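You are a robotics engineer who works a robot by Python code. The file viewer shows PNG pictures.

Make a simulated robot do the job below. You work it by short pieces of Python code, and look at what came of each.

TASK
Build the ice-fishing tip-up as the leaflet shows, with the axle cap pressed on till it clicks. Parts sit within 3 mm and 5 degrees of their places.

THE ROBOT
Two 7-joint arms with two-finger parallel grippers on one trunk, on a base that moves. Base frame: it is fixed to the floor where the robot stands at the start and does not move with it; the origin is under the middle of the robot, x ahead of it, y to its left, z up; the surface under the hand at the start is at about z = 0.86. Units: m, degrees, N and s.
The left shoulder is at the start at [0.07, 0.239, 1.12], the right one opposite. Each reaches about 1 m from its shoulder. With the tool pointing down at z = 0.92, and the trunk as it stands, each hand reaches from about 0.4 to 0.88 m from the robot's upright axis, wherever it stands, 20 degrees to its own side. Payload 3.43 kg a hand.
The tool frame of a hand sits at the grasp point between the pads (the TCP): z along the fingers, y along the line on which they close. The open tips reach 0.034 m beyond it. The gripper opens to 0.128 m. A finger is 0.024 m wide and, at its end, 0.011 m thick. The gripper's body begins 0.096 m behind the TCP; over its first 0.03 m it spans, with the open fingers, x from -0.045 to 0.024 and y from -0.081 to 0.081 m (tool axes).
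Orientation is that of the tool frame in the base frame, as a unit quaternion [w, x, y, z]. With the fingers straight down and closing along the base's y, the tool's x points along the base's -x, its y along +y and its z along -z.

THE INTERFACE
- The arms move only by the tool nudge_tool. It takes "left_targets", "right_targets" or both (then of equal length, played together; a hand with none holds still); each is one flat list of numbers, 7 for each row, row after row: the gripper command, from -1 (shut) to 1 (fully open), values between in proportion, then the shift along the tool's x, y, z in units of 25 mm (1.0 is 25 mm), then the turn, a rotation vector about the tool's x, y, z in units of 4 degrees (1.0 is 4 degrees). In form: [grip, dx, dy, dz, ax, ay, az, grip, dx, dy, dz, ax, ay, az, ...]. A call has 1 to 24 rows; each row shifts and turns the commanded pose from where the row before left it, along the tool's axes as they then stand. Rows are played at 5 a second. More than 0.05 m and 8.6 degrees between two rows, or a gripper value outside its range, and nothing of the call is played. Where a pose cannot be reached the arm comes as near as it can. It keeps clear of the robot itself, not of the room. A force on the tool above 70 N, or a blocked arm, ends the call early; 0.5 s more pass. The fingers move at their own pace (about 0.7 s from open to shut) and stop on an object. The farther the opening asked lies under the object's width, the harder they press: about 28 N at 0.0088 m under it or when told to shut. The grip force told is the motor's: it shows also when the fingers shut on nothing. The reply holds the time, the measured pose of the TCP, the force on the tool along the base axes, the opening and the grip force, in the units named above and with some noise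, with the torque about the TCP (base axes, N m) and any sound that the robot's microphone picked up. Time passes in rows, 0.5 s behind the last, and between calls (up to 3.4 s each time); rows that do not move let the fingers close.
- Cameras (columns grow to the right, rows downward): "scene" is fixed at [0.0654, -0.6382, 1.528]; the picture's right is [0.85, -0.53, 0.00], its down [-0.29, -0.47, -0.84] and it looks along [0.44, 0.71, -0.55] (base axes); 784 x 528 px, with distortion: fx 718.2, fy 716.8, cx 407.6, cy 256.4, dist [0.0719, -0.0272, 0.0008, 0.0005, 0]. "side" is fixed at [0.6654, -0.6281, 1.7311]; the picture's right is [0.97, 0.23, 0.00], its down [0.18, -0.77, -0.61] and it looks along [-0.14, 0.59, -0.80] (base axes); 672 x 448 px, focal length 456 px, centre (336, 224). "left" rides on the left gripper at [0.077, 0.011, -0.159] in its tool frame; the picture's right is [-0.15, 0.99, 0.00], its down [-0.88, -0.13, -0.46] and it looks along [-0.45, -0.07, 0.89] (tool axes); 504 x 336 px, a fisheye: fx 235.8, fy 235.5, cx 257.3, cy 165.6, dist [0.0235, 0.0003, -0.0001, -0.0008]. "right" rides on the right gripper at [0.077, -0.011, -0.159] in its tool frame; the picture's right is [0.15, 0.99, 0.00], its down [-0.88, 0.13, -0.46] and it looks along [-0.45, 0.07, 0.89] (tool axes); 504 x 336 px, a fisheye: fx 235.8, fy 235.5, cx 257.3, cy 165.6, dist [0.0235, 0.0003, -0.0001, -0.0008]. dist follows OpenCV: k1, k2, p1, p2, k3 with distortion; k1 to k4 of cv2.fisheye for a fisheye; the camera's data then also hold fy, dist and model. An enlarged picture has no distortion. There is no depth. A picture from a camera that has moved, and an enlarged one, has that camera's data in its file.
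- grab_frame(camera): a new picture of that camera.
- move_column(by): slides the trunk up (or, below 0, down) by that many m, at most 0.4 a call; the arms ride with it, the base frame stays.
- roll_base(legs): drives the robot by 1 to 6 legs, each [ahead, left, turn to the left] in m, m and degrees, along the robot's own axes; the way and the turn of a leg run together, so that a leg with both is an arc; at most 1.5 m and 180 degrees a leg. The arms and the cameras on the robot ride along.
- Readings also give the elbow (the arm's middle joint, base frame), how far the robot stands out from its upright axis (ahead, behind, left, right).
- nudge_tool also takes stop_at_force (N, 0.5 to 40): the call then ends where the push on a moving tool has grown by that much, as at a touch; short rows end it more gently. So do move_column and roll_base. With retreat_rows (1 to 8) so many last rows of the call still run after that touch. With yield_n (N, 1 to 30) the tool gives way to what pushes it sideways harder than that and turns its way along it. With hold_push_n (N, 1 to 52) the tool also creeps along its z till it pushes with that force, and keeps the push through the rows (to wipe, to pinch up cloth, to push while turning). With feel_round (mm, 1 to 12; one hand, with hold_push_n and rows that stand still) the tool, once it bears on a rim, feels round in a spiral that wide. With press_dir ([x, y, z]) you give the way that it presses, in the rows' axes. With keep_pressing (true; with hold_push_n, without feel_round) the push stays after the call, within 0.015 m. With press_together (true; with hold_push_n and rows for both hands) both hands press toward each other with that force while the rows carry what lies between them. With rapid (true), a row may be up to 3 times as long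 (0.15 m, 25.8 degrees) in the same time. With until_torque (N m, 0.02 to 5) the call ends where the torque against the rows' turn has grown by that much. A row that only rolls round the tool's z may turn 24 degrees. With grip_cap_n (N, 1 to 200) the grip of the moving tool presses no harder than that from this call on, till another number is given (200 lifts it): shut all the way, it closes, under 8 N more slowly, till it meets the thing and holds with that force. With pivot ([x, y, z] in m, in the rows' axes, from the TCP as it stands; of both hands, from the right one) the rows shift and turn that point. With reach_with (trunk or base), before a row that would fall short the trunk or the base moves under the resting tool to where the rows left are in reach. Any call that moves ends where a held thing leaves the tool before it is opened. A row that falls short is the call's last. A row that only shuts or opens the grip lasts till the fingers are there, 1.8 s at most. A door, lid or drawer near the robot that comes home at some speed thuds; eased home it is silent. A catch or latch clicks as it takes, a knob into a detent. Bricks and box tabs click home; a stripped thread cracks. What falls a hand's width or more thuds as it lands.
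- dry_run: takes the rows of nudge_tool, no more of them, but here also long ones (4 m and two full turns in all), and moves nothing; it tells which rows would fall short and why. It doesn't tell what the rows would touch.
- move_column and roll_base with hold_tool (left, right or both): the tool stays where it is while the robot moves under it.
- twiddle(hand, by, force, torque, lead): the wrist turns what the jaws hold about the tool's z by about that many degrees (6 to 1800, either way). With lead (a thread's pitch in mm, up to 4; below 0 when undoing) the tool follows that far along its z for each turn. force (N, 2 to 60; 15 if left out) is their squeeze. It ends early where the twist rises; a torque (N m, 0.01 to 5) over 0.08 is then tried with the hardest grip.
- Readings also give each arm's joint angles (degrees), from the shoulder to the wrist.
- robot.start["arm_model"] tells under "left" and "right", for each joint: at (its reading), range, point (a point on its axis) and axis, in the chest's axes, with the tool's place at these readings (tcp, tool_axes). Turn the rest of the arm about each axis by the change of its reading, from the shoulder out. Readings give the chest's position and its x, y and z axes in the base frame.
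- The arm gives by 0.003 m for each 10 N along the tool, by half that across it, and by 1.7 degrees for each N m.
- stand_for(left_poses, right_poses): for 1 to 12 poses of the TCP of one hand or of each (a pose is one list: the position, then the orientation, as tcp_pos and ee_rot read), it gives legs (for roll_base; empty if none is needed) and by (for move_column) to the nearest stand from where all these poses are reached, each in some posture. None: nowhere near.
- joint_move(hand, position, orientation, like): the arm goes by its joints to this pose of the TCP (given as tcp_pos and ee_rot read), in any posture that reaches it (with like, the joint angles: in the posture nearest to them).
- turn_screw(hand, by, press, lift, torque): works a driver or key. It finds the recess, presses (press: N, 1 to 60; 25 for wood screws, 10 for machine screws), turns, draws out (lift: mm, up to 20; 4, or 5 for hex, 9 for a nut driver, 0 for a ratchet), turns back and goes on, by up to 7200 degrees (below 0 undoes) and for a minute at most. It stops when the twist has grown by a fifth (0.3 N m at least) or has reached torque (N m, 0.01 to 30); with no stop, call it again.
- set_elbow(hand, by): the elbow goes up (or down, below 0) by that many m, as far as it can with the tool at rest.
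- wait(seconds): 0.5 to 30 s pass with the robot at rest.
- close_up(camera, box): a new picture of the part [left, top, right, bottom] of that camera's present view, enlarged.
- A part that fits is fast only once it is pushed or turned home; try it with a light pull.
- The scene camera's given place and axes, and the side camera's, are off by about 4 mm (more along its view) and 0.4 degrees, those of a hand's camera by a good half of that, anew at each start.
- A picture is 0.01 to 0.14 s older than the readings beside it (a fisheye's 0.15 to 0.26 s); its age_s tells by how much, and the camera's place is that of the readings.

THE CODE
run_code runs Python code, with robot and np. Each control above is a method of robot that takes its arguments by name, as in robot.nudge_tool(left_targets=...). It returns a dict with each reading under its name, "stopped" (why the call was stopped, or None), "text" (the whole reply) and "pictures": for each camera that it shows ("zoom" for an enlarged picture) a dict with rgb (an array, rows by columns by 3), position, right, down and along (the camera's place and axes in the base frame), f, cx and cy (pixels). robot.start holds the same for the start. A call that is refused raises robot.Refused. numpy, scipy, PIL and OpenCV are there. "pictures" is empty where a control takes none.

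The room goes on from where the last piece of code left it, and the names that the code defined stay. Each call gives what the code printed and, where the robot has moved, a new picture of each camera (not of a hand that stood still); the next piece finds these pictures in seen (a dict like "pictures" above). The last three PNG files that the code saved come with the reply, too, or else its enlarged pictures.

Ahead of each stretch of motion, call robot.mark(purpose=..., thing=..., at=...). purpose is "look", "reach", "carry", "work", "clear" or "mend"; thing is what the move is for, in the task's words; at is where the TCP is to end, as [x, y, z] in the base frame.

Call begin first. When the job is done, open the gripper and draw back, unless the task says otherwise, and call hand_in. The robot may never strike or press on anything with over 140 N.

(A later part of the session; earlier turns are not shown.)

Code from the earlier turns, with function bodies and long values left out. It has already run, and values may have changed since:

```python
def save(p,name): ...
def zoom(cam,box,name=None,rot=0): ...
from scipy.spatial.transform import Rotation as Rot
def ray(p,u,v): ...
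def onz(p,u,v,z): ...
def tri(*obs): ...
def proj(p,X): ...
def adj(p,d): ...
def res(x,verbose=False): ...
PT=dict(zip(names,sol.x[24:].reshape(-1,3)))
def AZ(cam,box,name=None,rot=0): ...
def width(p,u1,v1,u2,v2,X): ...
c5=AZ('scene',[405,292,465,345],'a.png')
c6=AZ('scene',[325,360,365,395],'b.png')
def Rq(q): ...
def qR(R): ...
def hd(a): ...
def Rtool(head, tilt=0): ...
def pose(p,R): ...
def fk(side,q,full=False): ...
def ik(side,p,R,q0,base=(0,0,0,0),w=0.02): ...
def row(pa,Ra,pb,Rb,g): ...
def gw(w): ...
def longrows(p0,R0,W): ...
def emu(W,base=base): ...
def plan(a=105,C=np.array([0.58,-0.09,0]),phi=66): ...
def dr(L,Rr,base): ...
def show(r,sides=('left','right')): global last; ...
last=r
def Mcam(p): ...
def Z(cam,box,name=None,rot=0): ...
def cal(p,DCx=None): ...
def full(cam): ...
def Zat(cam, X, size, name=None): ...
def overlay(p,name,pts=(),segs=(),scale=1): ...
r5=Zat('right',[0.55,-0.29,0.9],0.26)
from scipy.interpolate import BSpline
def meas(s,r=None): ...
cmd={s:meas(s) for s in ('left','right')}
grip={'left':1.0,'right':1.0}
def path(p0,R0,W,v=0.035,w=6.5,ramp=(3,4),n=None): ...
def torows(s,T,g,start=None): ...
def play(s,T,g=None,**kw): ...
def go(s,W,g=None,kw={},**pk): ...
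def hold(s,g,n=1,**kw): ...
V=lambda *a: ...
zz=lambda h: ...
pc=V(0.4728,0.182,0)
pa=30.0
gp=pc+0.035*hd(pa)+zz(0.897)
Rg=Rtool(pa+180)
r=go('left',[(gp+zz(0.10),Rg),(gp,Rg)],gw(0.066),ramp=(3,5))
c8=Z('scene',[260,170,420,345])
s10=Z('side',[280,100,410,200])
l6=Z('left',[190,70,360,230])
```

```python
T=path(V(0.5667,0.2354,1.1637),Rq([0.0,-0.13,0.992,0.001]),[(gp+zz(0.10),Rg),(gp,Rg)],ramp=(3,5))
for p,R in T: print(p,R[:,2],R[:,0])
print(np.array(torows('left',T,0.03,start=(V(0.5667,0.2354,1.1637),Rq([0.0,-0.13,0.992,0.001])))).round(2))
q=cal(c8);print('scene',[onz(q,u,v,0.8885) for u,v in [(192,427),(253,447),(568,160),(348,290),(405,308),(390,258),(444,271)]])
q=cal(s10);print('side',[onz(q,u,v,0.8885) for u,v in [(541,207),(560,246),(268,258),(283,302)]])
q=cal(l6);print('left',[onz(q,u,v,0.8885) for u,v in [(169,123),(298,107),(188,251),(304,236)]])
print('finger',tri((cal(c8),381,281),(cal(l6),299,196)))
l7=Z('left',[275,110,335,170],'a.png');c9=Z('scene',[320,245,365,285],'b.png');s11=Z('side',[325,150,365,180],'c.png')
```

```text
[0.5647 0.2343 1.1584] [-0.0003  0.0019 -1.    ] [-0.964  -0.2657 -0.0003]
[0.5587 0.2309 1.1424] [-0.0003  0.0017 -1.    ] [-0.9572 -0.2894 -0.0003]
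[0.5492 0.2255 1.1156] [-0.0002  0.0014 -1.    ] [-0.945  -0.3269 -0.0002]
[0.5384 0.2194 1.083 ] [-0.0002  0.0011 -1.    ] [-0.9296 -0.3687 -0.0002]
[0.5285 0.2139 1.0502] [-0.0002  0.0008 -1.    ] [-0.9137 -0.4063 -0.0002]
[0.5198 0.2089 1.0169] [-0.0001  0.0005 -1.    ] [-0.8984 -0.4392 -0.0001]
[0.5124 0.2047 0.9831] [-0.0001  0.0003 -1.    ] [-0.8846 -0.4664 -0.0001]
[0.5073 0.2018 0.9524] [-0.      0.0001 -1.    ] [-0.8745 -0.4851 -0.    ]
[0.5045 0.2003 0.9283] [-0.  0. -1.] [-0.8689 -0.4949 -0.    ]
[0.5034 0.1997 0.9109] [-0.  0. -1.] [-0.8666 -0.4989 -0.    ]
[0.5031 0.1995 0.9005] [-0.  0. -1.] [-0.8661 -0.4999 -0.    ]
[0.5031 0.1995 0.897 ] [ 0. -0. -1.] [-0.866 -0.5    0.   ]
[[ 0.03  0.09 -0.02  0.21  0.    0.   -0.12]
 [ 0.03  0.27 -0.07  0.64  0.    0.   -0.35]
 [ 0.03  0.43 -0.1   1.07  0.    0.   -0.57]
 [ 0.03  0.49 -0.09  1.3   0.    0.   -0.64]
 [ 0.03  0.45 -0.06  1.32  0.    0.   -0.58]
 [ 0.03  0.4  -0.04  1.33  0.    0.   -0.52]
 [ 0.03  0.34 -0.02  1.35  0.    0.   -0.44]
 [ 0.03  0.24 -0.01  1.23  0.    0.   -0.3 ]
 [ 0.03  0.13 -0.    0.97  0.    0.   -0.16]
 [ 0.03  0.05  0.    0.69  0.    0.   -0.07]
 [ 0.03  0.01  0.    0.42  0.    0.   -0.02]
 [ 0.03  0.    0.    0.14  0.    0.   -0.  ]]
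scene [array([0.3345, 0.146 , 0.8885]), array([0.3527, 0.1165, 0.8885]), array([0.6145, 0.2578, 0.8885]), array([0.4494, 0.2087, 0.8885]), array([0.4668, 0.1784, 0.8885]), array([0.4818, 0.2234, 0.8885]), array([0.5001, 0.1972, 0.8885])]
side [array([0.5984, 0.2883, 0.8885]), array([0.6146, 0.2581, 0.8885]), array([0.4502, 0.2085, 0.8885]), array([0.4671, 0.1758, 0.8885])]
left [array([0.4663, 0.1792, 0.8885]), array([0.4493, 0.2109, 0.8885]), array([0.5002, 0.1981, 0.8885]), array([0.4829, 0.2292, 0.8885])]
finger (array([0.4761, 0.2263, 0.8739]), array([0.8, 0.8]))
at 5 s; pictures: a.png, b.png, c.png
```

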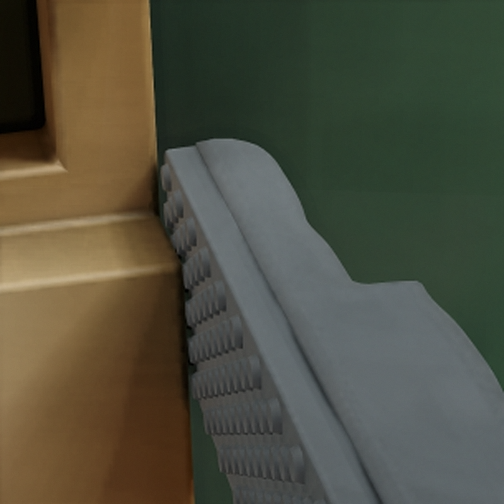

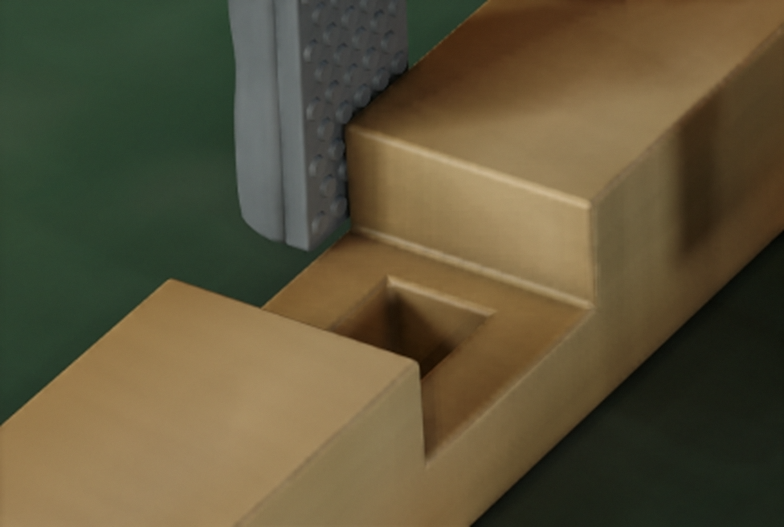

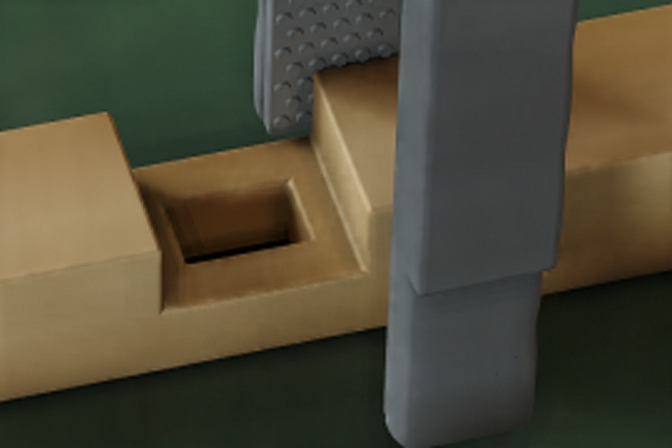

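```python
pc=V(0.4749,0.2026,0);pa=28.3
gp=pc+0.035*hd(pa)+zz(0.897);Rg=Rtool(pa+180)
robot.mark(purpose='mend',thing='pale cross bar',at=list(gp))
p0,R0=cmd['left']
T=path(p0,R0,[(p0+zz(0.016),R0)],v=0.008,ramp=(0,1))
T+=path(*T[-1],[(gp+zz(0.016),Rg),(gp+zz(0.013),Rg)],v=0.008,ramp=(1,2))
r=play('left',T)
```

```text
stopped: None
left p [0.5047 0.2181 0.913 ] z [-0.0034 -0.0029 -1.    ] x [-0.8789 -0.477   0.0044] w 0.066 gf 0.1 F [0.2, -0.1, -0.5] T [-0.01, -0.01, 0.01] q [96.9, 40.0, -94.4, 109.0, -85.0, 88.3, -97.9] el [0.2783, 0.4679, 1.155]
   err mm [-1.0167 -1.0931  3.    ] deg [-0.17  0.19  0.19] rows 8
    ["left joints allow a turn about the tool's z of: [70.0, -270.0]"]
at 8 s; pictures: scene, left, side
```

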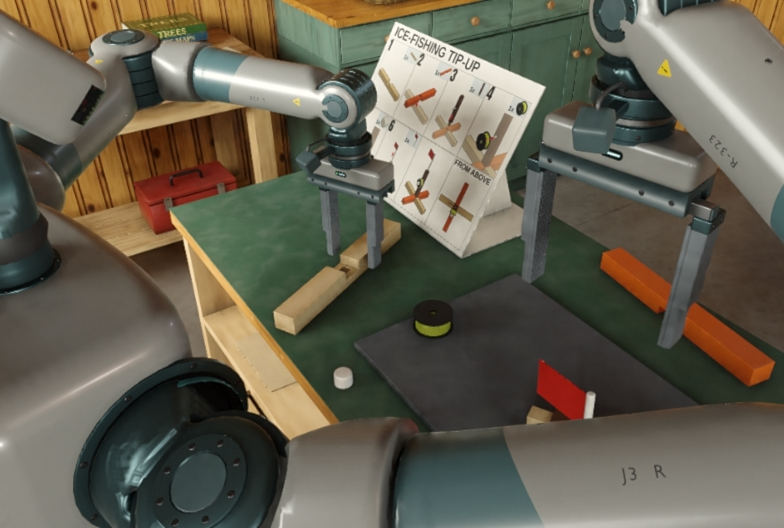

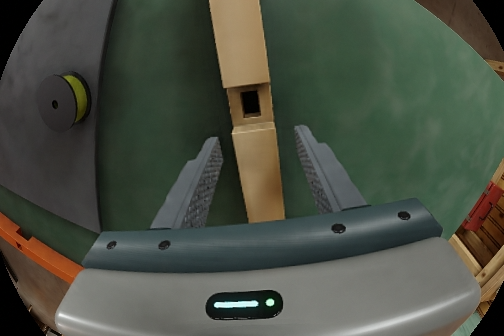

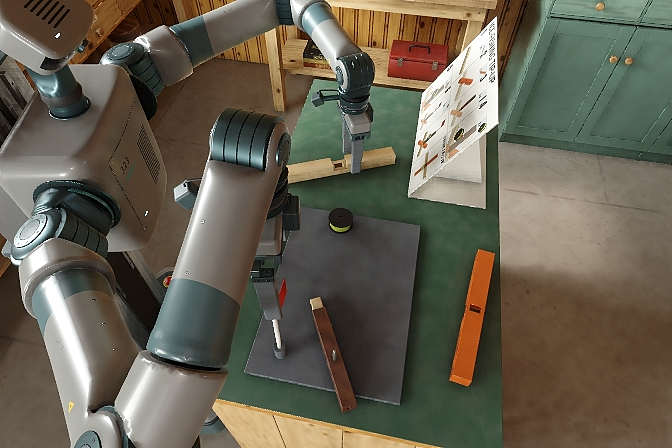

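```python
cmd['left']=meas('left')
robot.mark(purpose='reach',thing='pale cross bar',at=list(gp))
T=path(*cmd['left'],[(gp+zz(0.001),Rg)],v=0.008,ramp=(1,2))
r=play('left',T+[T[-1]],[grip['left']]*len(T)+[-1])
```

```text
stopped: None
left p [0.5061 0.2196 0.8966] z [ 0.0053  0.0034 -1.    ] x [-0.8828 -0.4697 -0.0063] w 0.0357 gf 28.2 F [0.4, -0.1, 0.0] T [-0.11, 0.09, 0.04] q [95.5, 40.1, -94.9, 109.4, -87.0, 87.1, -97.9] el [0.2758, 0.4716, 1.1509]
   err mm [ 0.3833  0.4069 -1.4   ] deg [ 0.2  -0.31 -0.28] rows 5
    ["left joints allow a turn about the tool's z of: [70.0, -270.0]"]
at 10 s; pictures: scene, left, side
```

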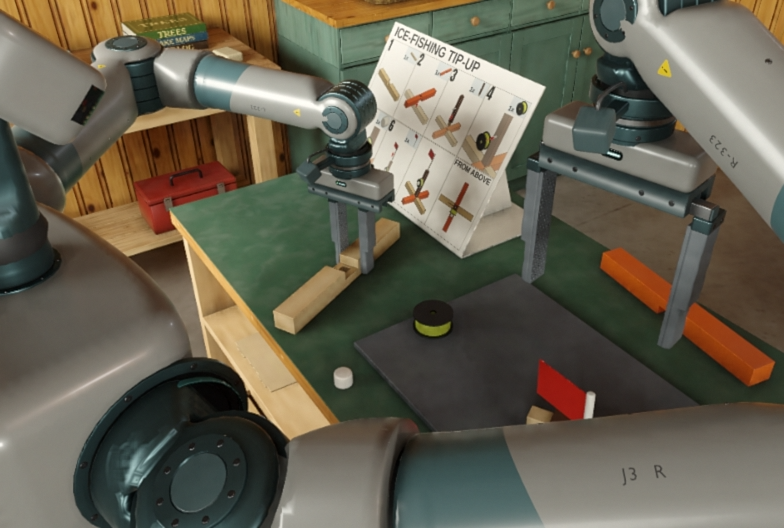

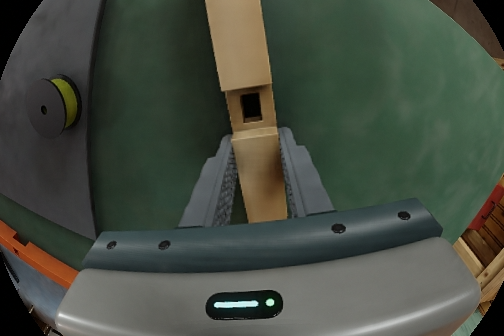

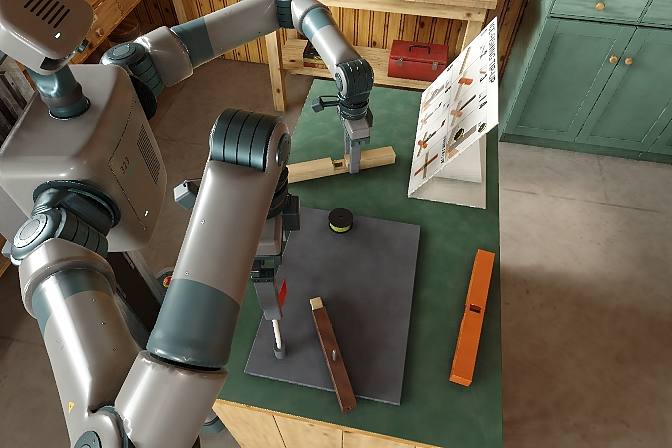

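```python
C=V(0.58,-0.09,0);a_=105.
pp=C+0.035*hd(a_-90)+zz(0.9046);Rp_=Rtool(a_+90)
robot.mark(purpose='carry',thing='pale cross bar',at=list(pp))
p0,R0=cmd['left']
r=go('left',[(p0+zz(0.09),R0),(V(0.55,0.03,1.0),Rtool(200)),(pp+zz(0.08),Rp_),(pp+zz(0.022),Rp_)],v=0.03,ramp=(3,5))
```

```text
stopped: None
left p [ 0.613  -0.0823  0.9248] z [-0.0005  0.004  -1.    ] x [-0.9667 -0.2558 -0.0005] w 0.0357 gf 28.1 F [0.1, 0.3, -3.0] T [0.0, -0.08, -0.01] q [96.5, -1.8, -92.7, 76.6, -83.3, 88.7, -101.9] el [0.4275, 0.2041, 1.1672]
   err mm [-0.8074 -1.3587 -1.8   ] deg [ 0.23  0.03 -0.18] rows 18
    ["left joints allow a turn about the tool's z of: [70.0, -280.0]"]
at 14 s; pictures: scene, left, side
```

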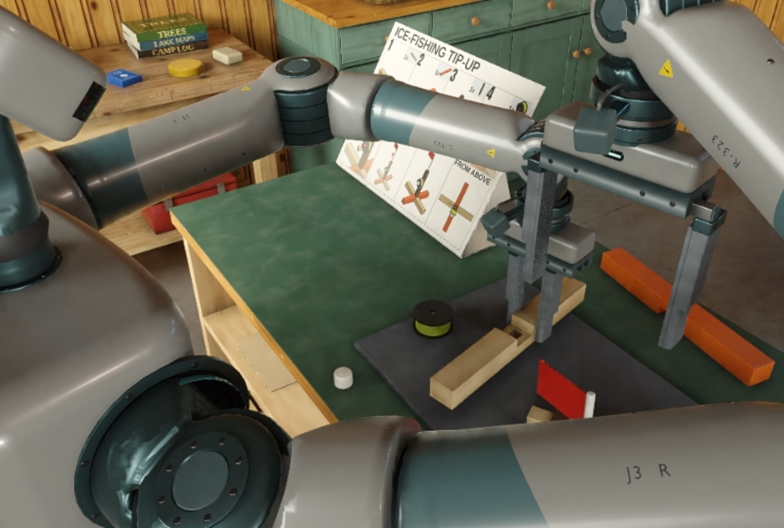

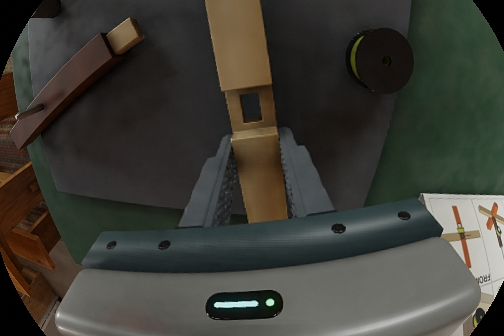

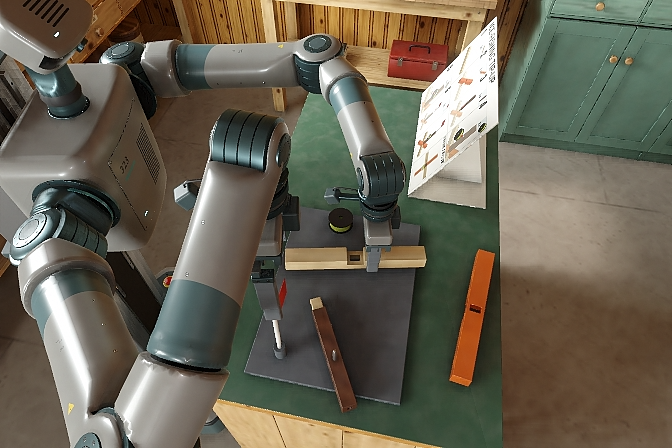

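```python
r=go('left',[(pp+zz(0.0),Rp_)],v=0.005,ramp=(0,2),kw=dict(stop_at_force=5))
l8=Zat('left',PT['spool'],0.10);overlay(l8,'a.png',[PT['spool']])
l9=Zat('left',C+zz(0.89),0.09,'b.png')
l10=Zat('left',[0.53,-0.22,0.89],0.12);overlay(l10,'c.png',[PT['T1'],[0.5215,-0.2288,0.8946],[0.5444,-0.2137,0.8945]])
```

```text
stopped: None
left p [ 0.6116 -0.0817  0.9056] z [ 0.002   0.0003 -1.    ] x [-0.9667 -0.2558 -0.002 ] w 0.0357 gf 27.8 F [0.2, 0.1, 1.5] T [-0.01, -0.22, -0.06] q [95.0, -1.5, -93.7, 77.5, -84.8, 87.2, -101.4] el [0.4302, 0.2056, 1.1553]
   err mm [-2.2074 -0.7587  1.    ] deg [ 0.01 -0.11 -0.18] rows 6
    ["left joints allow a turn about the tool's z of: [70.0, -280.0]"]
at 16 s; pictures: scene, left, side, a.png, b.png, c.png
```

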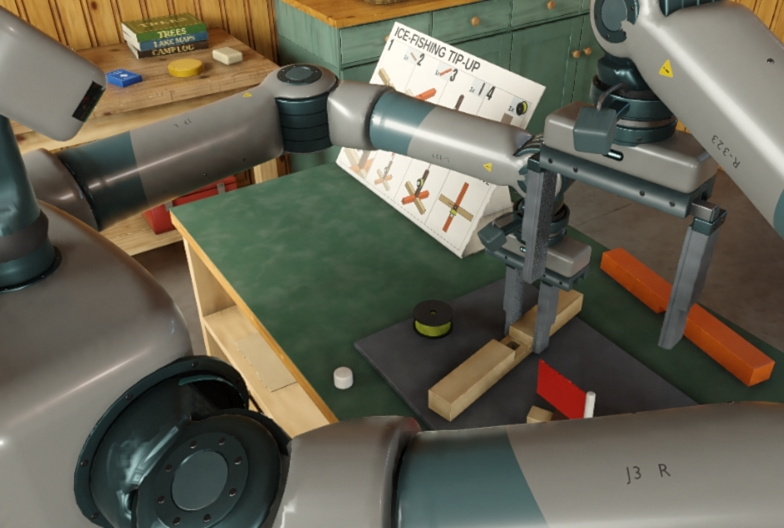

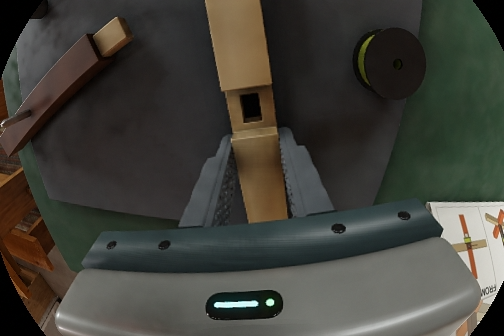

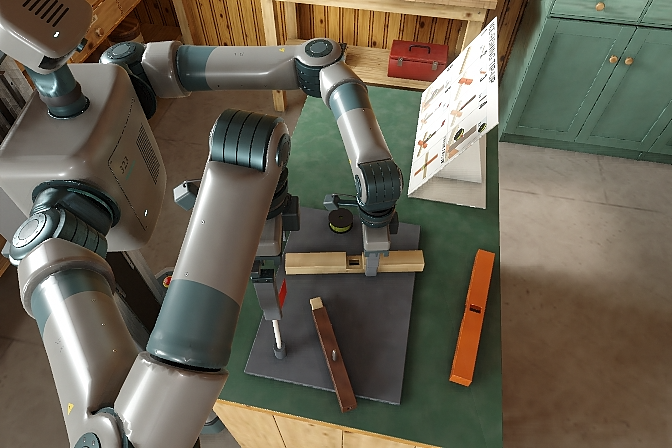

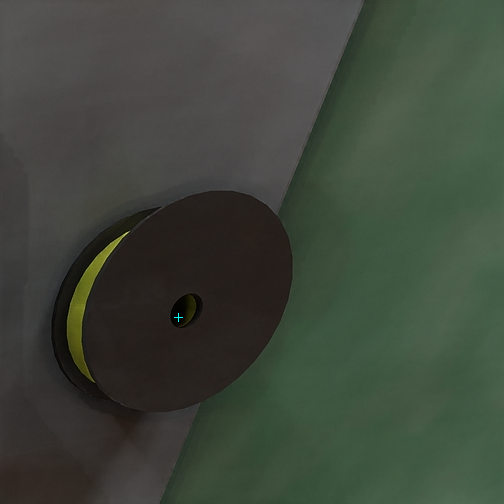

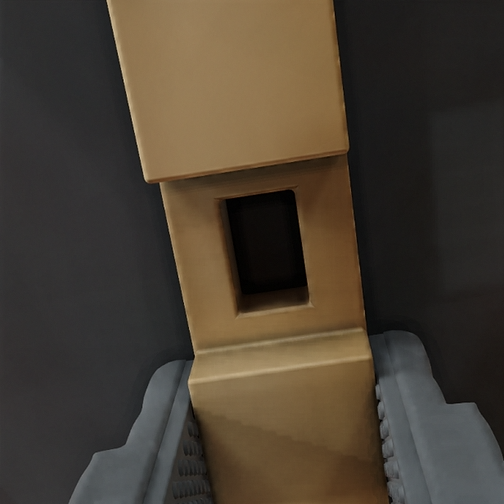

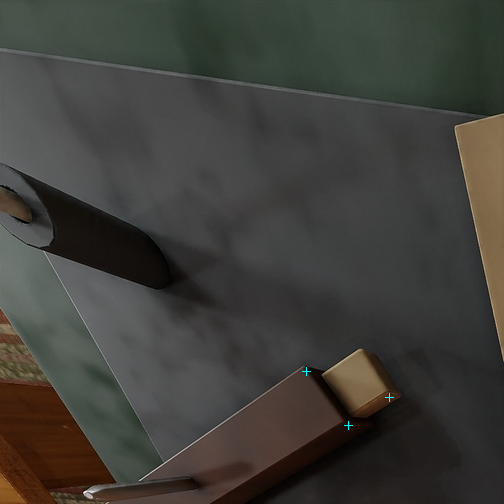

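```python
print(onz(cal(l8),186,311,0.894),onz(cal(l8),186,311,0.895),tri((cal(l8),186,311),(c5,374,199),(s7a,302,233),(l3a,252,213)))
sp=V(0.5238,0.0185,0)
Rs_=Rtool(a_+180)
robot.mark(purpose='clear',thing='pale cross bar',at=list(pp+zz(0.06)))
p0,R0=cmd['left']
T=path(p0,R0,[(p0+zz(0.075),R0),(sp+zz(0.99),Rtool(270)),(sp+zz(0.955),Rs_)],v=0.03,w=7,ramp=(2,4))
r=hold('left',gw(0.086))
robot.mark(purpose='reach',thing='spool',at=list(sp+zz(0.902)))
r=play('left',T)
l11=Zat('left',sp+zz(0.894),0.10);overlay(l11,'a.png',[sp+zz(0.894)])
```

```text
[0.5217 0.0188 0.894 ] [0.5218 0.0182 0.895 ] (array([0.5232, 0.0175, 0.8941]), array([1.8, 0.5, 1. , 0.5]))
stopped: None
left p [ 0.6119 -0.0821  0.9037] z [ 0.002   0.0003 -1.    ] x [-0.9667 -0.2558 -0.002 ] w 0.086 gf 0.0 F [-1.3, -0.4, 0.8] T [-0.01, -0.03, -0.01] q [95.7, -1.6, -94.7, 77.3, -83.8, 86.4, -101.6] el [0.4295, 0.2057, 1.1625]
   err mm [-1.9074 -1.1587 -0.9   ] deg [ 0.01 -0.11 -0.18] rows 1
    ["left joints allow a turn about the tool's z of: [70.0, -280.0]"]
stopped: None
left p [0.523  0.0184 0.9535] z [ 0.0017  0.0088 -1.    ] x [ 0.258  -0.9661 -0.008 ] w 0.086 gf 0.0 F [0.5, 0.3, -0.2] T [-0.01, 0.02, 0.02] q [105.4, 15.3, -98.4, 103.1, -76.9, 83.0, -4.2] el [0.3777, 0.3232, 1.2265]
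   err mm [-0.8 -0.1 -1.5] deg [ 0.5  -0.1  -0.05] rows 17
    ["left joints allow a turn about the tool's z of: [170.0, -210.0]"]
at 20 s; pictures: scene, left, side, a.png
```

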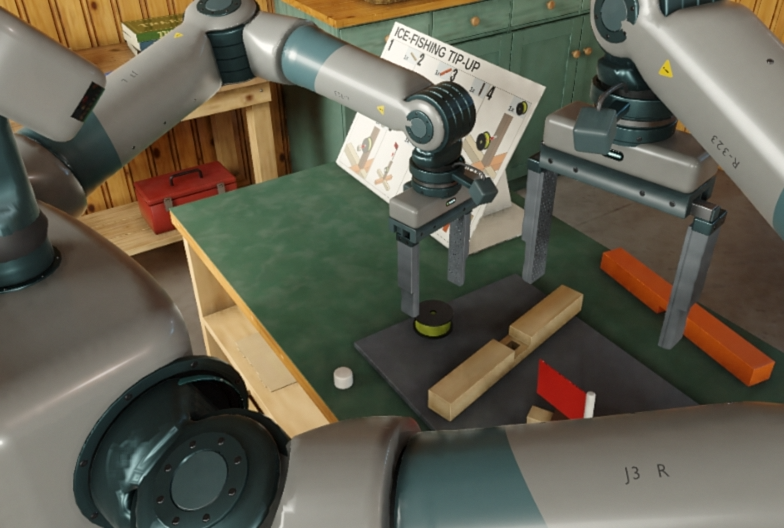

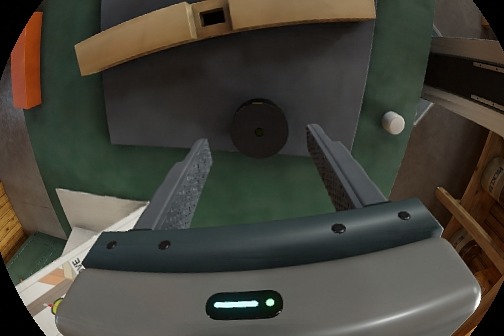

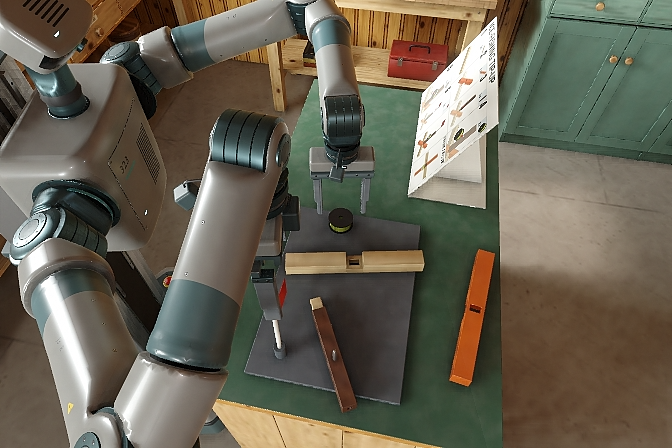

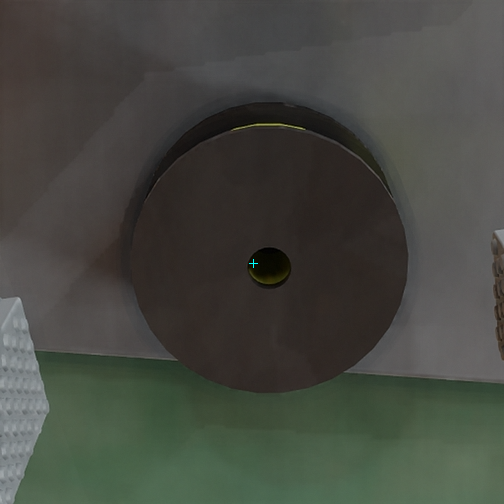

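```python
print('spool',onz(cal(l11),269,268,0.894))
l12=Zat('left',C+zz(0.89),0.09,'a.png')
l13=Zat('left',PT['cap'],0.07);overlay(l13,'b.png',[PT['cap']])
s12=Zat('side',C+zz(0.89),0.36,'c.png')
```

```text
spool [0.5205 0.0191 0.894 ]
at 20 s; pictures: a.png, b.png, c.png
```

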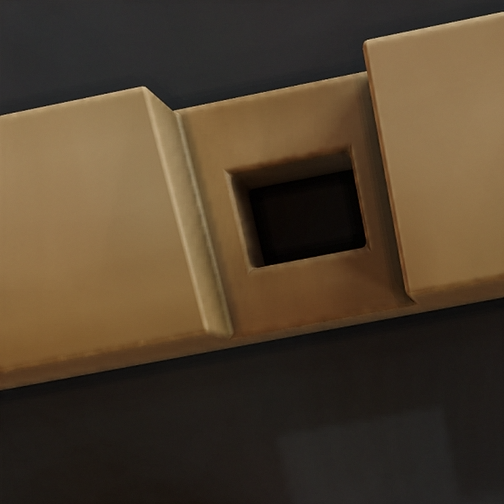

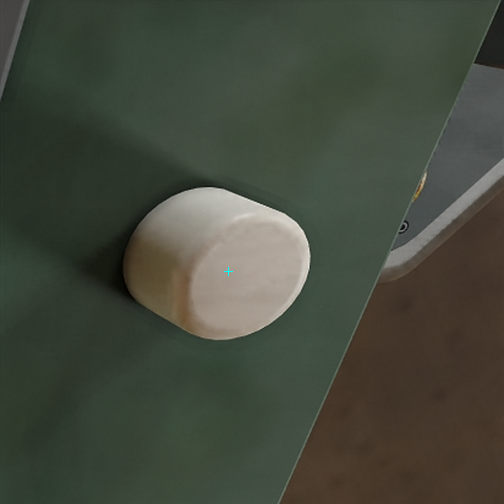

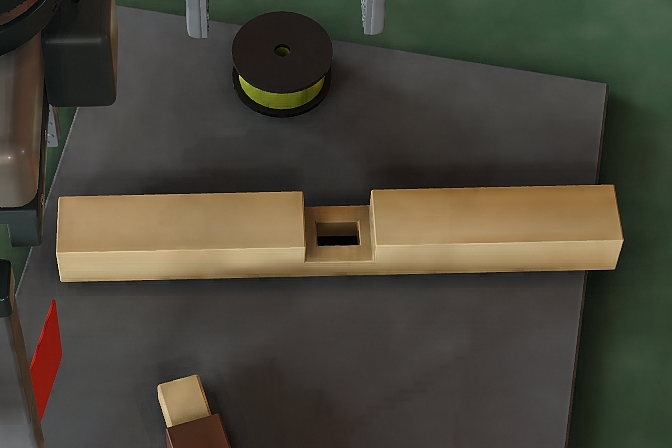

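```python
def tips(s,r=None):
    r=r or last;p,R=meas(s,r);w=r[s+'_width']/2
    return [p+R@V(x,y,0.034) for x in(-.012,.012) for y in(-w,w)]
c10=Zat('scene',C+zz(0.89),0.30,'a.png')
c11=Zat('scene',sp+zz(0.915),0.15);overlay(c11,'b.png',tips('left')+[PT['spool']])
s13=Zat('side',sp+zz(0.915),0.15);overlay(s13,'c.png',tips('left')+[PT['spool']])
```

```text
at 20 s; pictures: a.png, b.png, c.png
```

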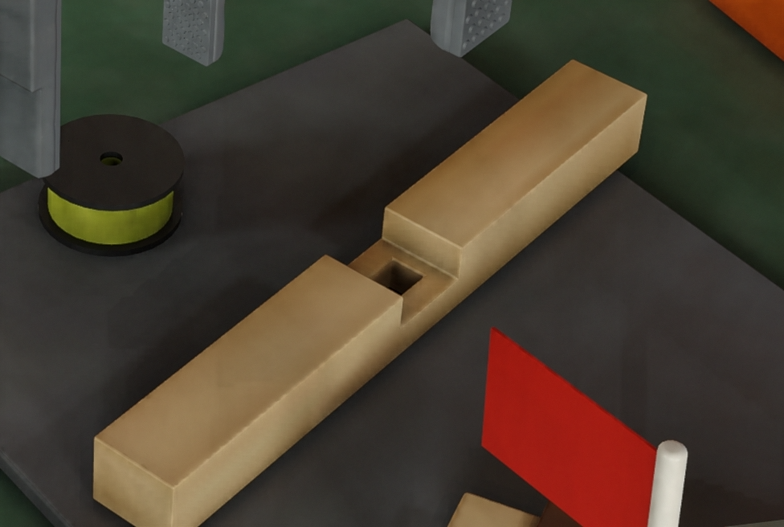

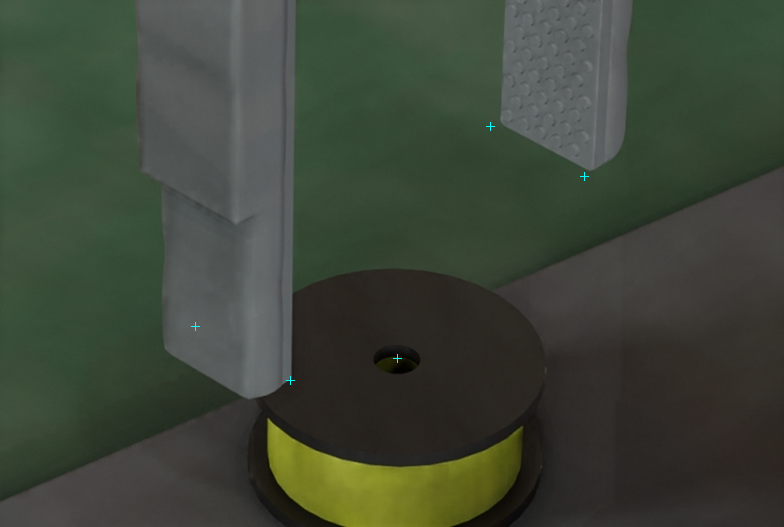

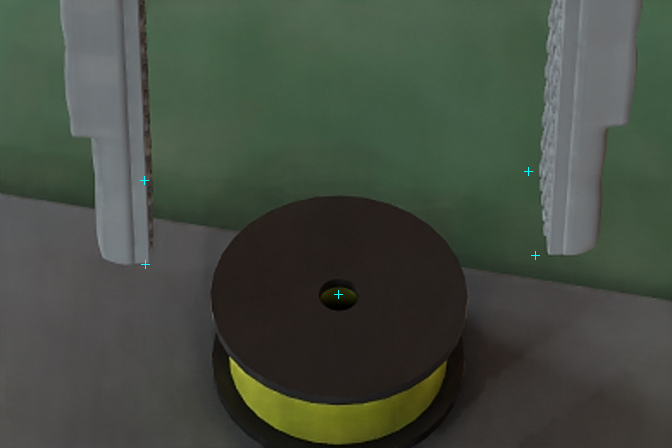

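```python
q=cal(s12);E=[onz(q,u,v,0.897) for u,v in [(59,197),(57,252),(614,185),(624,239)]];print(np.array(E),np.mean(E,0),np.degrees(np.arctan2(*((E[2]+E[3]-E[0]-E[1])[1::-1]))))
q=cal(c10);E=[onz(q,u,v,0.897) for u,v in [(95,437),(174,488),(573,60),(647,95)]];print(np.array(E),np.mean(E,0),np.degrees(np.arctan2(*((E[2]+E[3]-E[0]-E[1])[1::-1]))))
q=cal(l12);E=[onz(q,u,v,0.897) for u,v in [(145,87),(205,331),(364,41),(409,292)]];print(np.array(E),np.mean(E,0))
print('cap',onz(cal(l13),249,275,0.8765),tri((cal(l13),249,275),(c6,361,186)))
sp=V(0.521,0.0188,0)
robot.mark(purpose='reach',thing='spool',at=list(sp+zz(0.9025)))
r=go('left',[(sp+V(0.0005,0,0.925),Rs_),(sp+V(0.0005,0,0.912),Rs_)],v=0.012,ramp=(1,2))
```

```text
[[ 0.43   -0.1111  0.897 ]
 [ 0.4392 -0.1447  0.897 ]
 [ 0.72   -0.0339  0.897 ]
 [ 0.7293 -0.0671  0.897 ]] [ 0.5796 -0.0892  0.897 ] 14.939892518512037
[[ 0.4302 -0.1108  0.897 ]
 [ 0.4393 -0.1451  0.897 ]
 [ 0.7191 -0.0346  0.897 ]
 [ 0.728  -0.0688  0.897 ]] [ 0.5791 -0.0899  0.897 ] 14.789091704786939
[[ 0.5995 -0.099   0.897 ]
 [ 0.5907 -0.0651  0.897 ]
 [ 0.5636 -0.109   0.897 ]
 [ 0.5541 -0.0753  0.897 ]] [ 0.577  -0.0871  0.897 ]
cap [ 0.3619 -0.0064  0.8765] (array([ 0.3639, -0.0075,  0.8785]), array([0.8, 0.8]))
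stopped: None
left p [0.5215 0.0185 0.9098] z [ 0.0017  0.0088 -1.    ] x [ 0.258  -0.9661 -0.008 ] w 0.086 gf 0.0 F [-0.4, 0.5, -0.2] T [0.0, -0.03, -0.01] q [101.9, 15.2, -100.6, 104.3, -81.0, 80.4, -2.8] el [0.384, 0.3239, 1.2036]
   err mm [ 0.  -0.3 -2.2] deg [ 0.5  -0.1  -0.05] rows 6
    ["left joints allow a turn about the tool's z of: [170.0, -200.0]"]
at 22 s; pictures: scene, left, side
```

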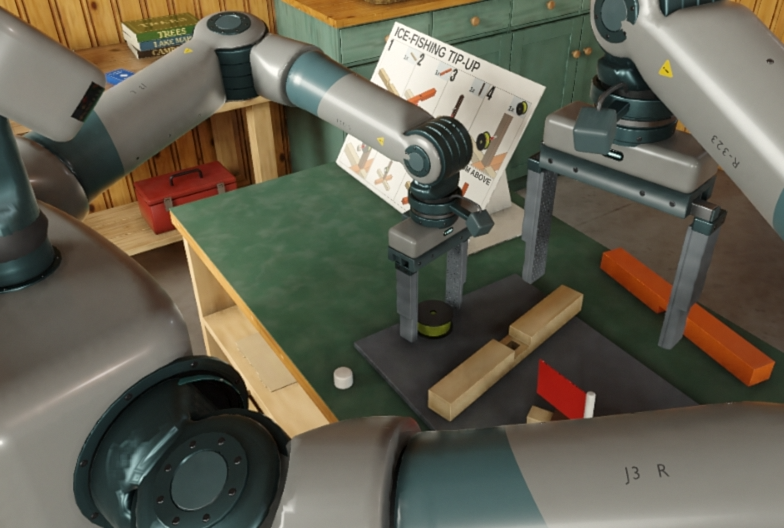

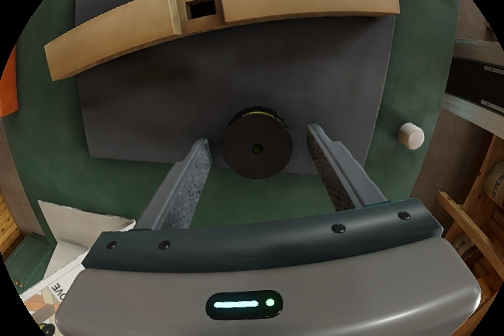

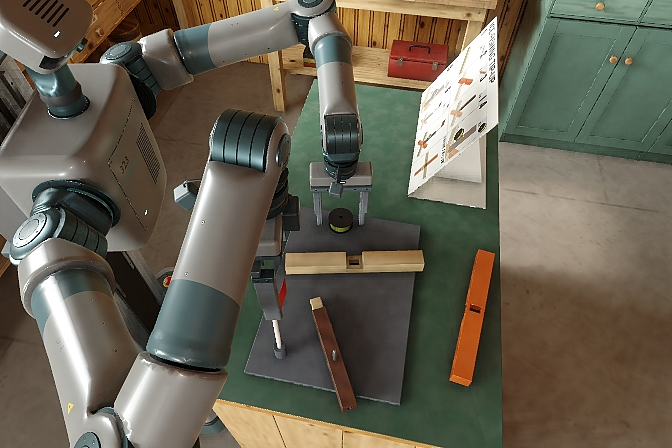

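```python
cmd['left']=(V(0.5215,0.0185,0.910),meas('left')[1])
r=go('left',[(sp+V(0.0005,0,0.902),Rs_)],v=0.004,ramp=(0,1),kw=dict(stop_at_force=4))
r=hold('left',-1)
Rgrasp_spool=meas('left')[1];pgrasp_spool=meas('left')[0]
l14=Zat('left',sp+zz(0.89),0.10,'a.png')
c12=Zat('scene',sp+zz(0.885),0.12);overlay(c12,'b.png',tips('left'))
s14=Zat('side',sp+zz(0.885),0.12);overlay(s14,'c.png',tips('left'))
```

```text
stopped: None
left p [0.5211 0.0177 0.9027] z [ 0.002 -0.004 -1.   ] x [ 0.2565 -0.9665  0.0044] w 0.086 gf 0.0 F [-0.5, 0.0, 0.0] T [0.0, 0.01, -0.03] q [101.2, 15.6, -100.7, 104.6, -81.7, 79.6, -2.7] el [0.3871, 0.3286, 1.1934]
   err mm [-0.4 -1.1  0.7] deg [-0.23 -0.11 -0.14] rows 3
    ["left joints allow a turn about the tool's z of: [170.0, -200.0]"]
stopped: None
left p [0.521  0.0184 0.9029] z [-0.0012 -0.0016 -1.    ] x [ 0.2553 -0.9669  0.0012] w 0.056 gf 28.2 F [0.3, 0.8, -0.6] T [0.01, -0.03, -0.01] q [101.1, 15.4, -100.8, 104.4, -81.6, 79.8, -2.8] el [0.3852, 0.3249, 1.1972]
   err mm [-0.5 -0.4  0.9] deg [-0.09  0.07 -0.21] rows 1
    ["left joints allow a turn about the tool's z of: [170.0, -200.0]"]
at 24 s; pictures: scene, left, side, a.png, b.png, c.png
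```

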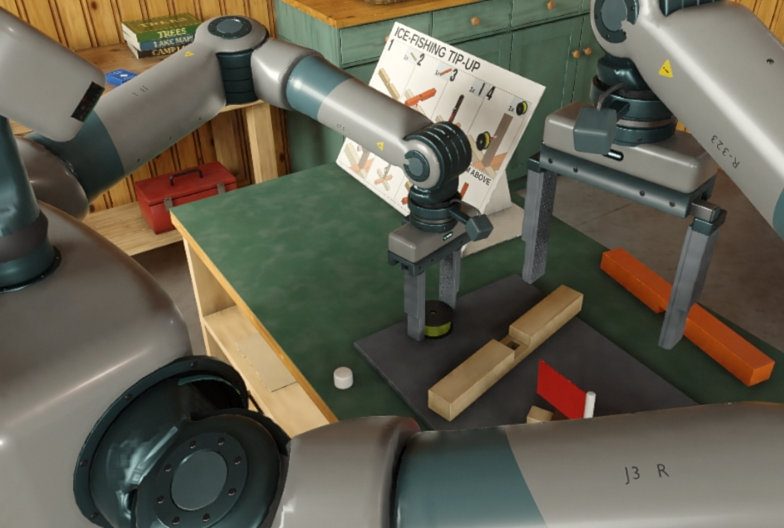

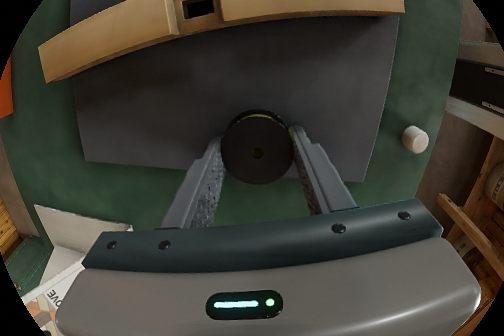

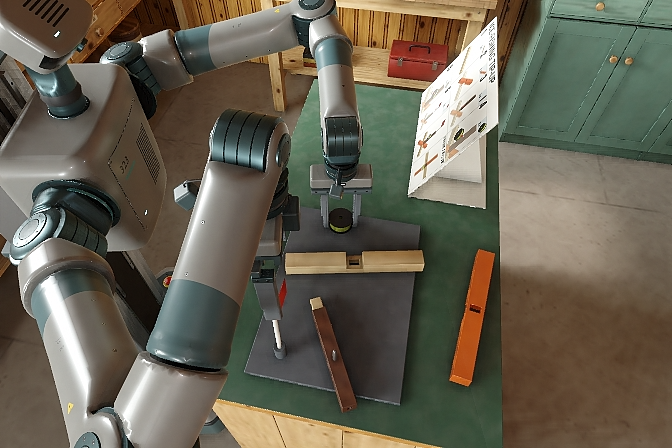

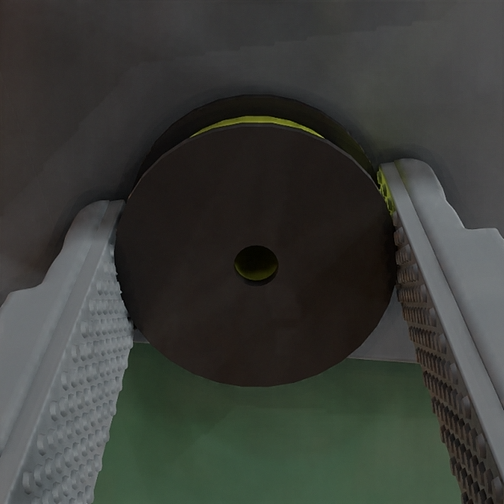

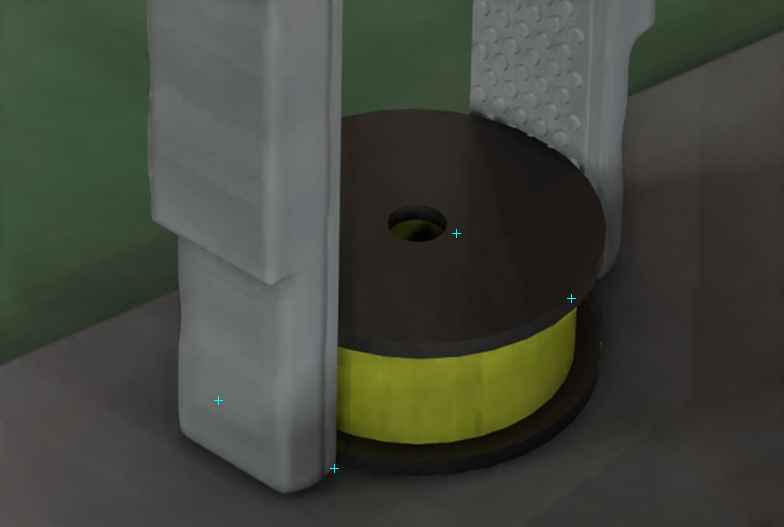

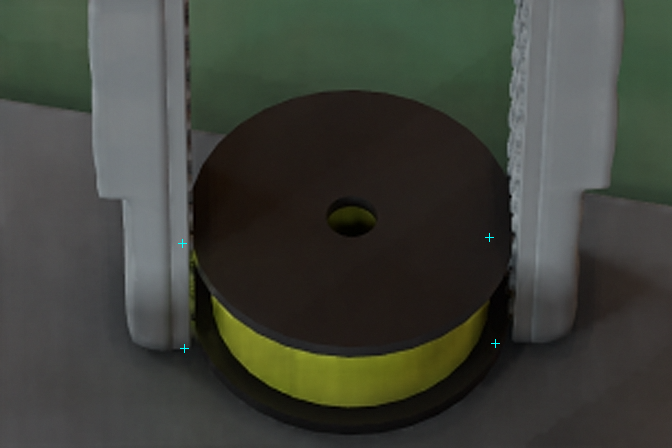

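```python
def intool(s,X,r=None):
    p,R=meas(s,r);return R.T@(np.array(X)-p)
spool_t=intool('left',onz(cal(l14),256,266,0.8948));print('spool outer hole in tool',spool_t)
A=hd(a_)
wp=C+0.25*A+zz(1.01)
robot.mark(purpose='carry',thing='spool',at=list(wp))
p0,R0=cmd['left']
r=go('left',[(p0+zz(0.07),R0),(wp,Rtool(a_+180,50))],v=0.03,w=6,ramp=(3,3))
l15=Z('left',[205,95,310,200],'a.png')
```

```text
spool outer hole in tool [-0.0003  0.0003  0.0081]
stopped: None
left p [0.5156 0.1518 1.0102] z [ 0.1975 -0.7407 -0.6422] x [ 0.1678 -0.6199  0.7665] w 0.056 gf 28.1 F [-0.4, -0.6, -0.1] T [0.04, 0.0, 0.01] q [86.1, 53.0, -77.6, 110.1, -59.5, 58.2, -39.3] el [0.1944, 0.5254, 1.1082]
   err mm [0.3048 0.3185 0.2   ] deg [-0.07  0.09  0.02] rows 12
    ["left joints allow a turn about the tool's z of: [140.0, -260.0]"]
at 27 s; pictures: scene, left, side, a.png
```

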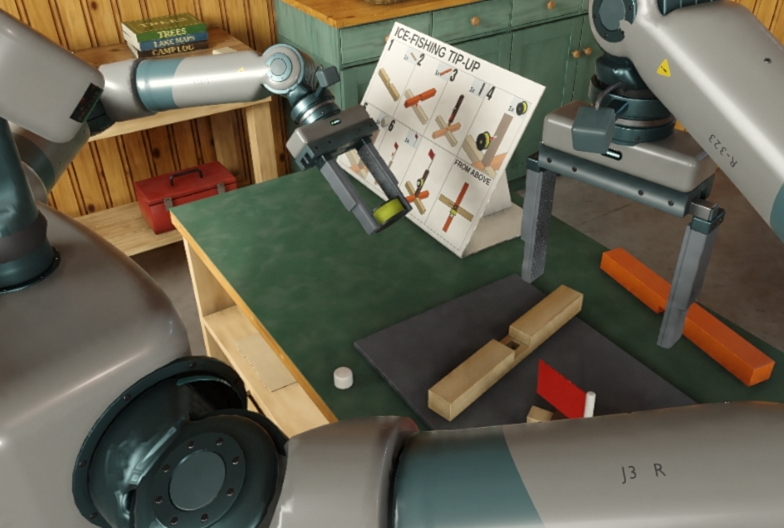

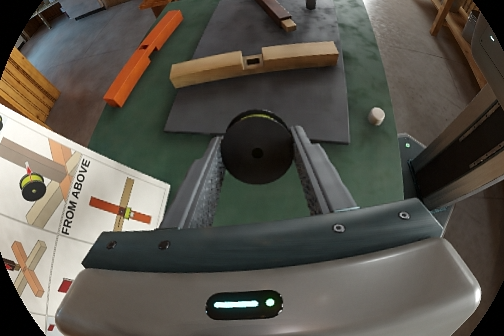

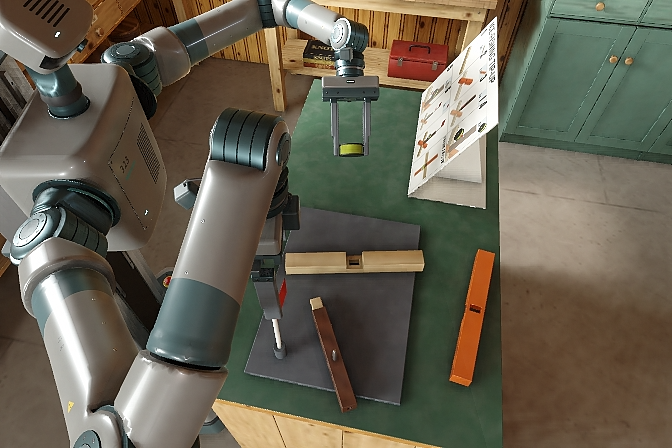

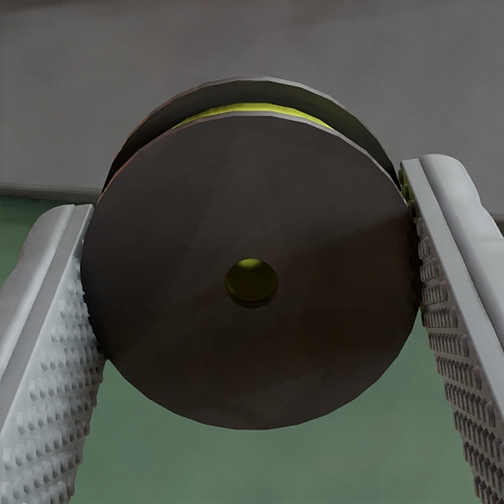

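```python
oc=V(0.8434-0.002,-0.1457+0.001,0);oa=83.45
print(np.degrees(np.arctan2(*((PT['O1']+PT['O2']-PT['O3']-PT['O4'])[1::-1]))))
og=oc-0.037*hd(oa)+zz(0.8975);Ro=Rtool(oa)
cmd['right']=meas('right')
robot.mark(purpose='reach',thing='orange cross bar',at=list(og))
T=path(*cmd['right'],[(V(0.70,-0.25,1.14),Rtool(130)),(og+zz(0.11),Ro),(og+zz(0.06),Ro)],v=0.035,w=7,ramp=(3,4))
print(len(T),robot.dry_run(right_targets=sum(torows('right',T,0.1),[]))['text'])
r=play('right',T,gw(0.07))
r6=Zat('right',oc+zz(0.889),0.12,'a.png')
r7=Zat('right',oc+zz(0.889),0.36);overlay(r7,'b.png',[PT[k] for k in ('O1','O2','O3','O4')])
```

```text
83.4451302841978
21 every row is in reach
stopped: None
right p [ 0.8343 -0.1812  0.9618] z [ 0.0043  0.0012 -1.    ] x [0.1129 0.9936 0.0017] w 0.0704 gf 0.1 F [0.3, -0.4, 0.5] T [0.0, 0.03, 0.04] q [102.2, 25.4, -105.3, 51.3, -75.3, 88.7, -44.2] el [0.5476, -0.3711, 1.1979]
   err mm [-2.8794  0.2585  4.3   ] deg [ 0.07 -0.25  0.06] rows 21
    ["right joints allow a turn about the tool's z of: [220.0, -120.0]"]
at 32 s; pictures: scene, right, side, a.png, b.png
```

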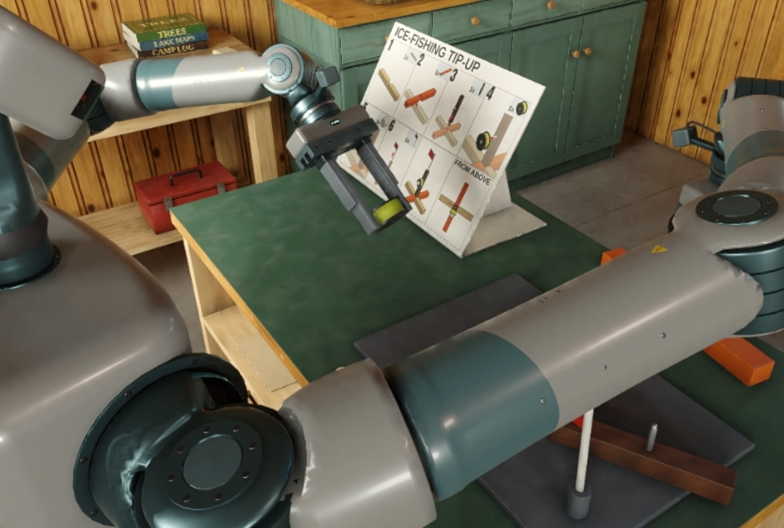

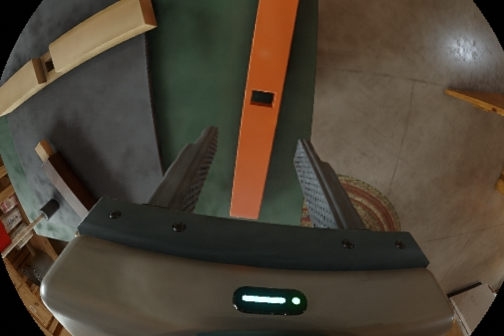

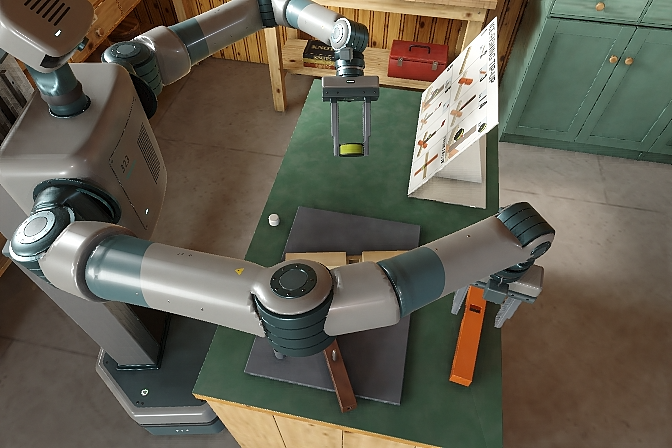

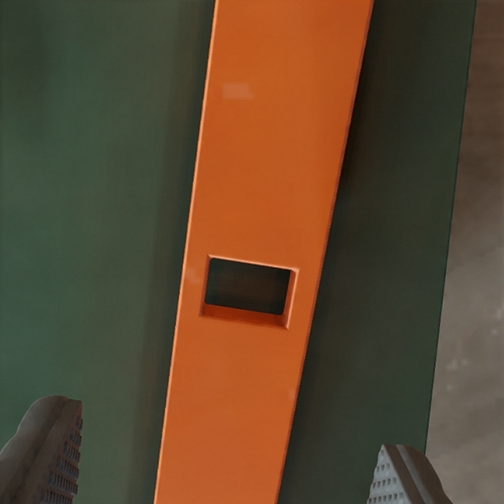

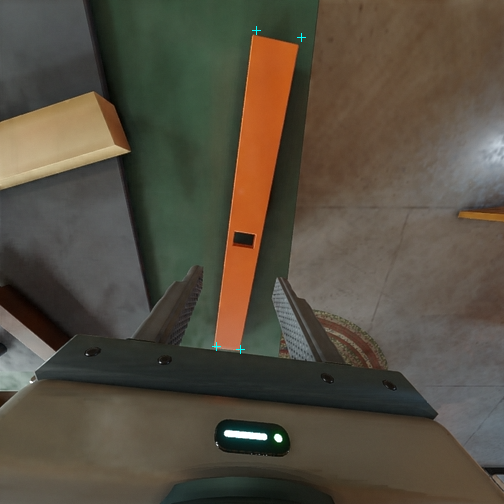

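```python
q=cal(r6);H=np.array([onz(q,u,v,0.8895) for u,v in [(208,254),(299,269),(289,330),(200,315)]]);print(H,H.mean(0))
q=cal(r7);E=np.array([onz(q,u,v,0.8895) for u,v in [(252,37),(298,44),(216,349),(240,350)]]);print(E,E.mean(0),np.degrees(np.arctan2(*((E[0]+E[1]-E[2]-E[3])[1::-1]))))
oc=H.mean(0)*[1,1,0]
og=oc-0.037*hd(oa)+zz(0.8975);print(og)
cmd['right']=(meas('right')[0],cmd['right'][1])
robot.mark(purpose='reach',thing='orange cross bar',at=list(og))
r=go('right',[(og+zz(0.04),Ro),(og+zz(0.001),Ro)],v=0.012,ramp=(2,3))
```

```text
[[ 0.8301 -0.1385  0.8895]
 [ 0.8538 -0.1414  0.8895]
 [ 0.8523 -0.1573  0.8895]
 [ 0.8284 -0.1541  0.8895]] [ 0.8412 -0.1478  0.8895]
[[ 0.8402  0.001   0.8895]
 [ 0.8753 -0.0014  0.8895]
 [ 0.8089 -0.2966  0.8895]
 [ 0.8422 -0.2974  0.8895]] [ 0.8417 -0.1486  0.8895] 83.80395163944259
[ 0.8369 -0.1846  0.8975]
stopped: None
right p [ 0.838  -0.1845  0.8988] z [ 0.003   0.0027 -1.    ] x [0.1158 0.9933 0.003 ] w 0.0704 gf 0.0 F [-0.2, 0.7, -0.8] T [0.01, -0.01, -0.02] q [97.4, 26.0, -105.7, 52.2, -77.1, 83.9, -43.9] el [0.5548, -0.3786, 1.1648]
   err mm [1.0658 0.0928 0.3   ] deg [ 0.15 -0.17 -0.1 ] rows 8
    ["right joints allow a turn about the tool's z of: [220.0, -120.0]"]
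at 34 s; pictures: scene, right, side
```

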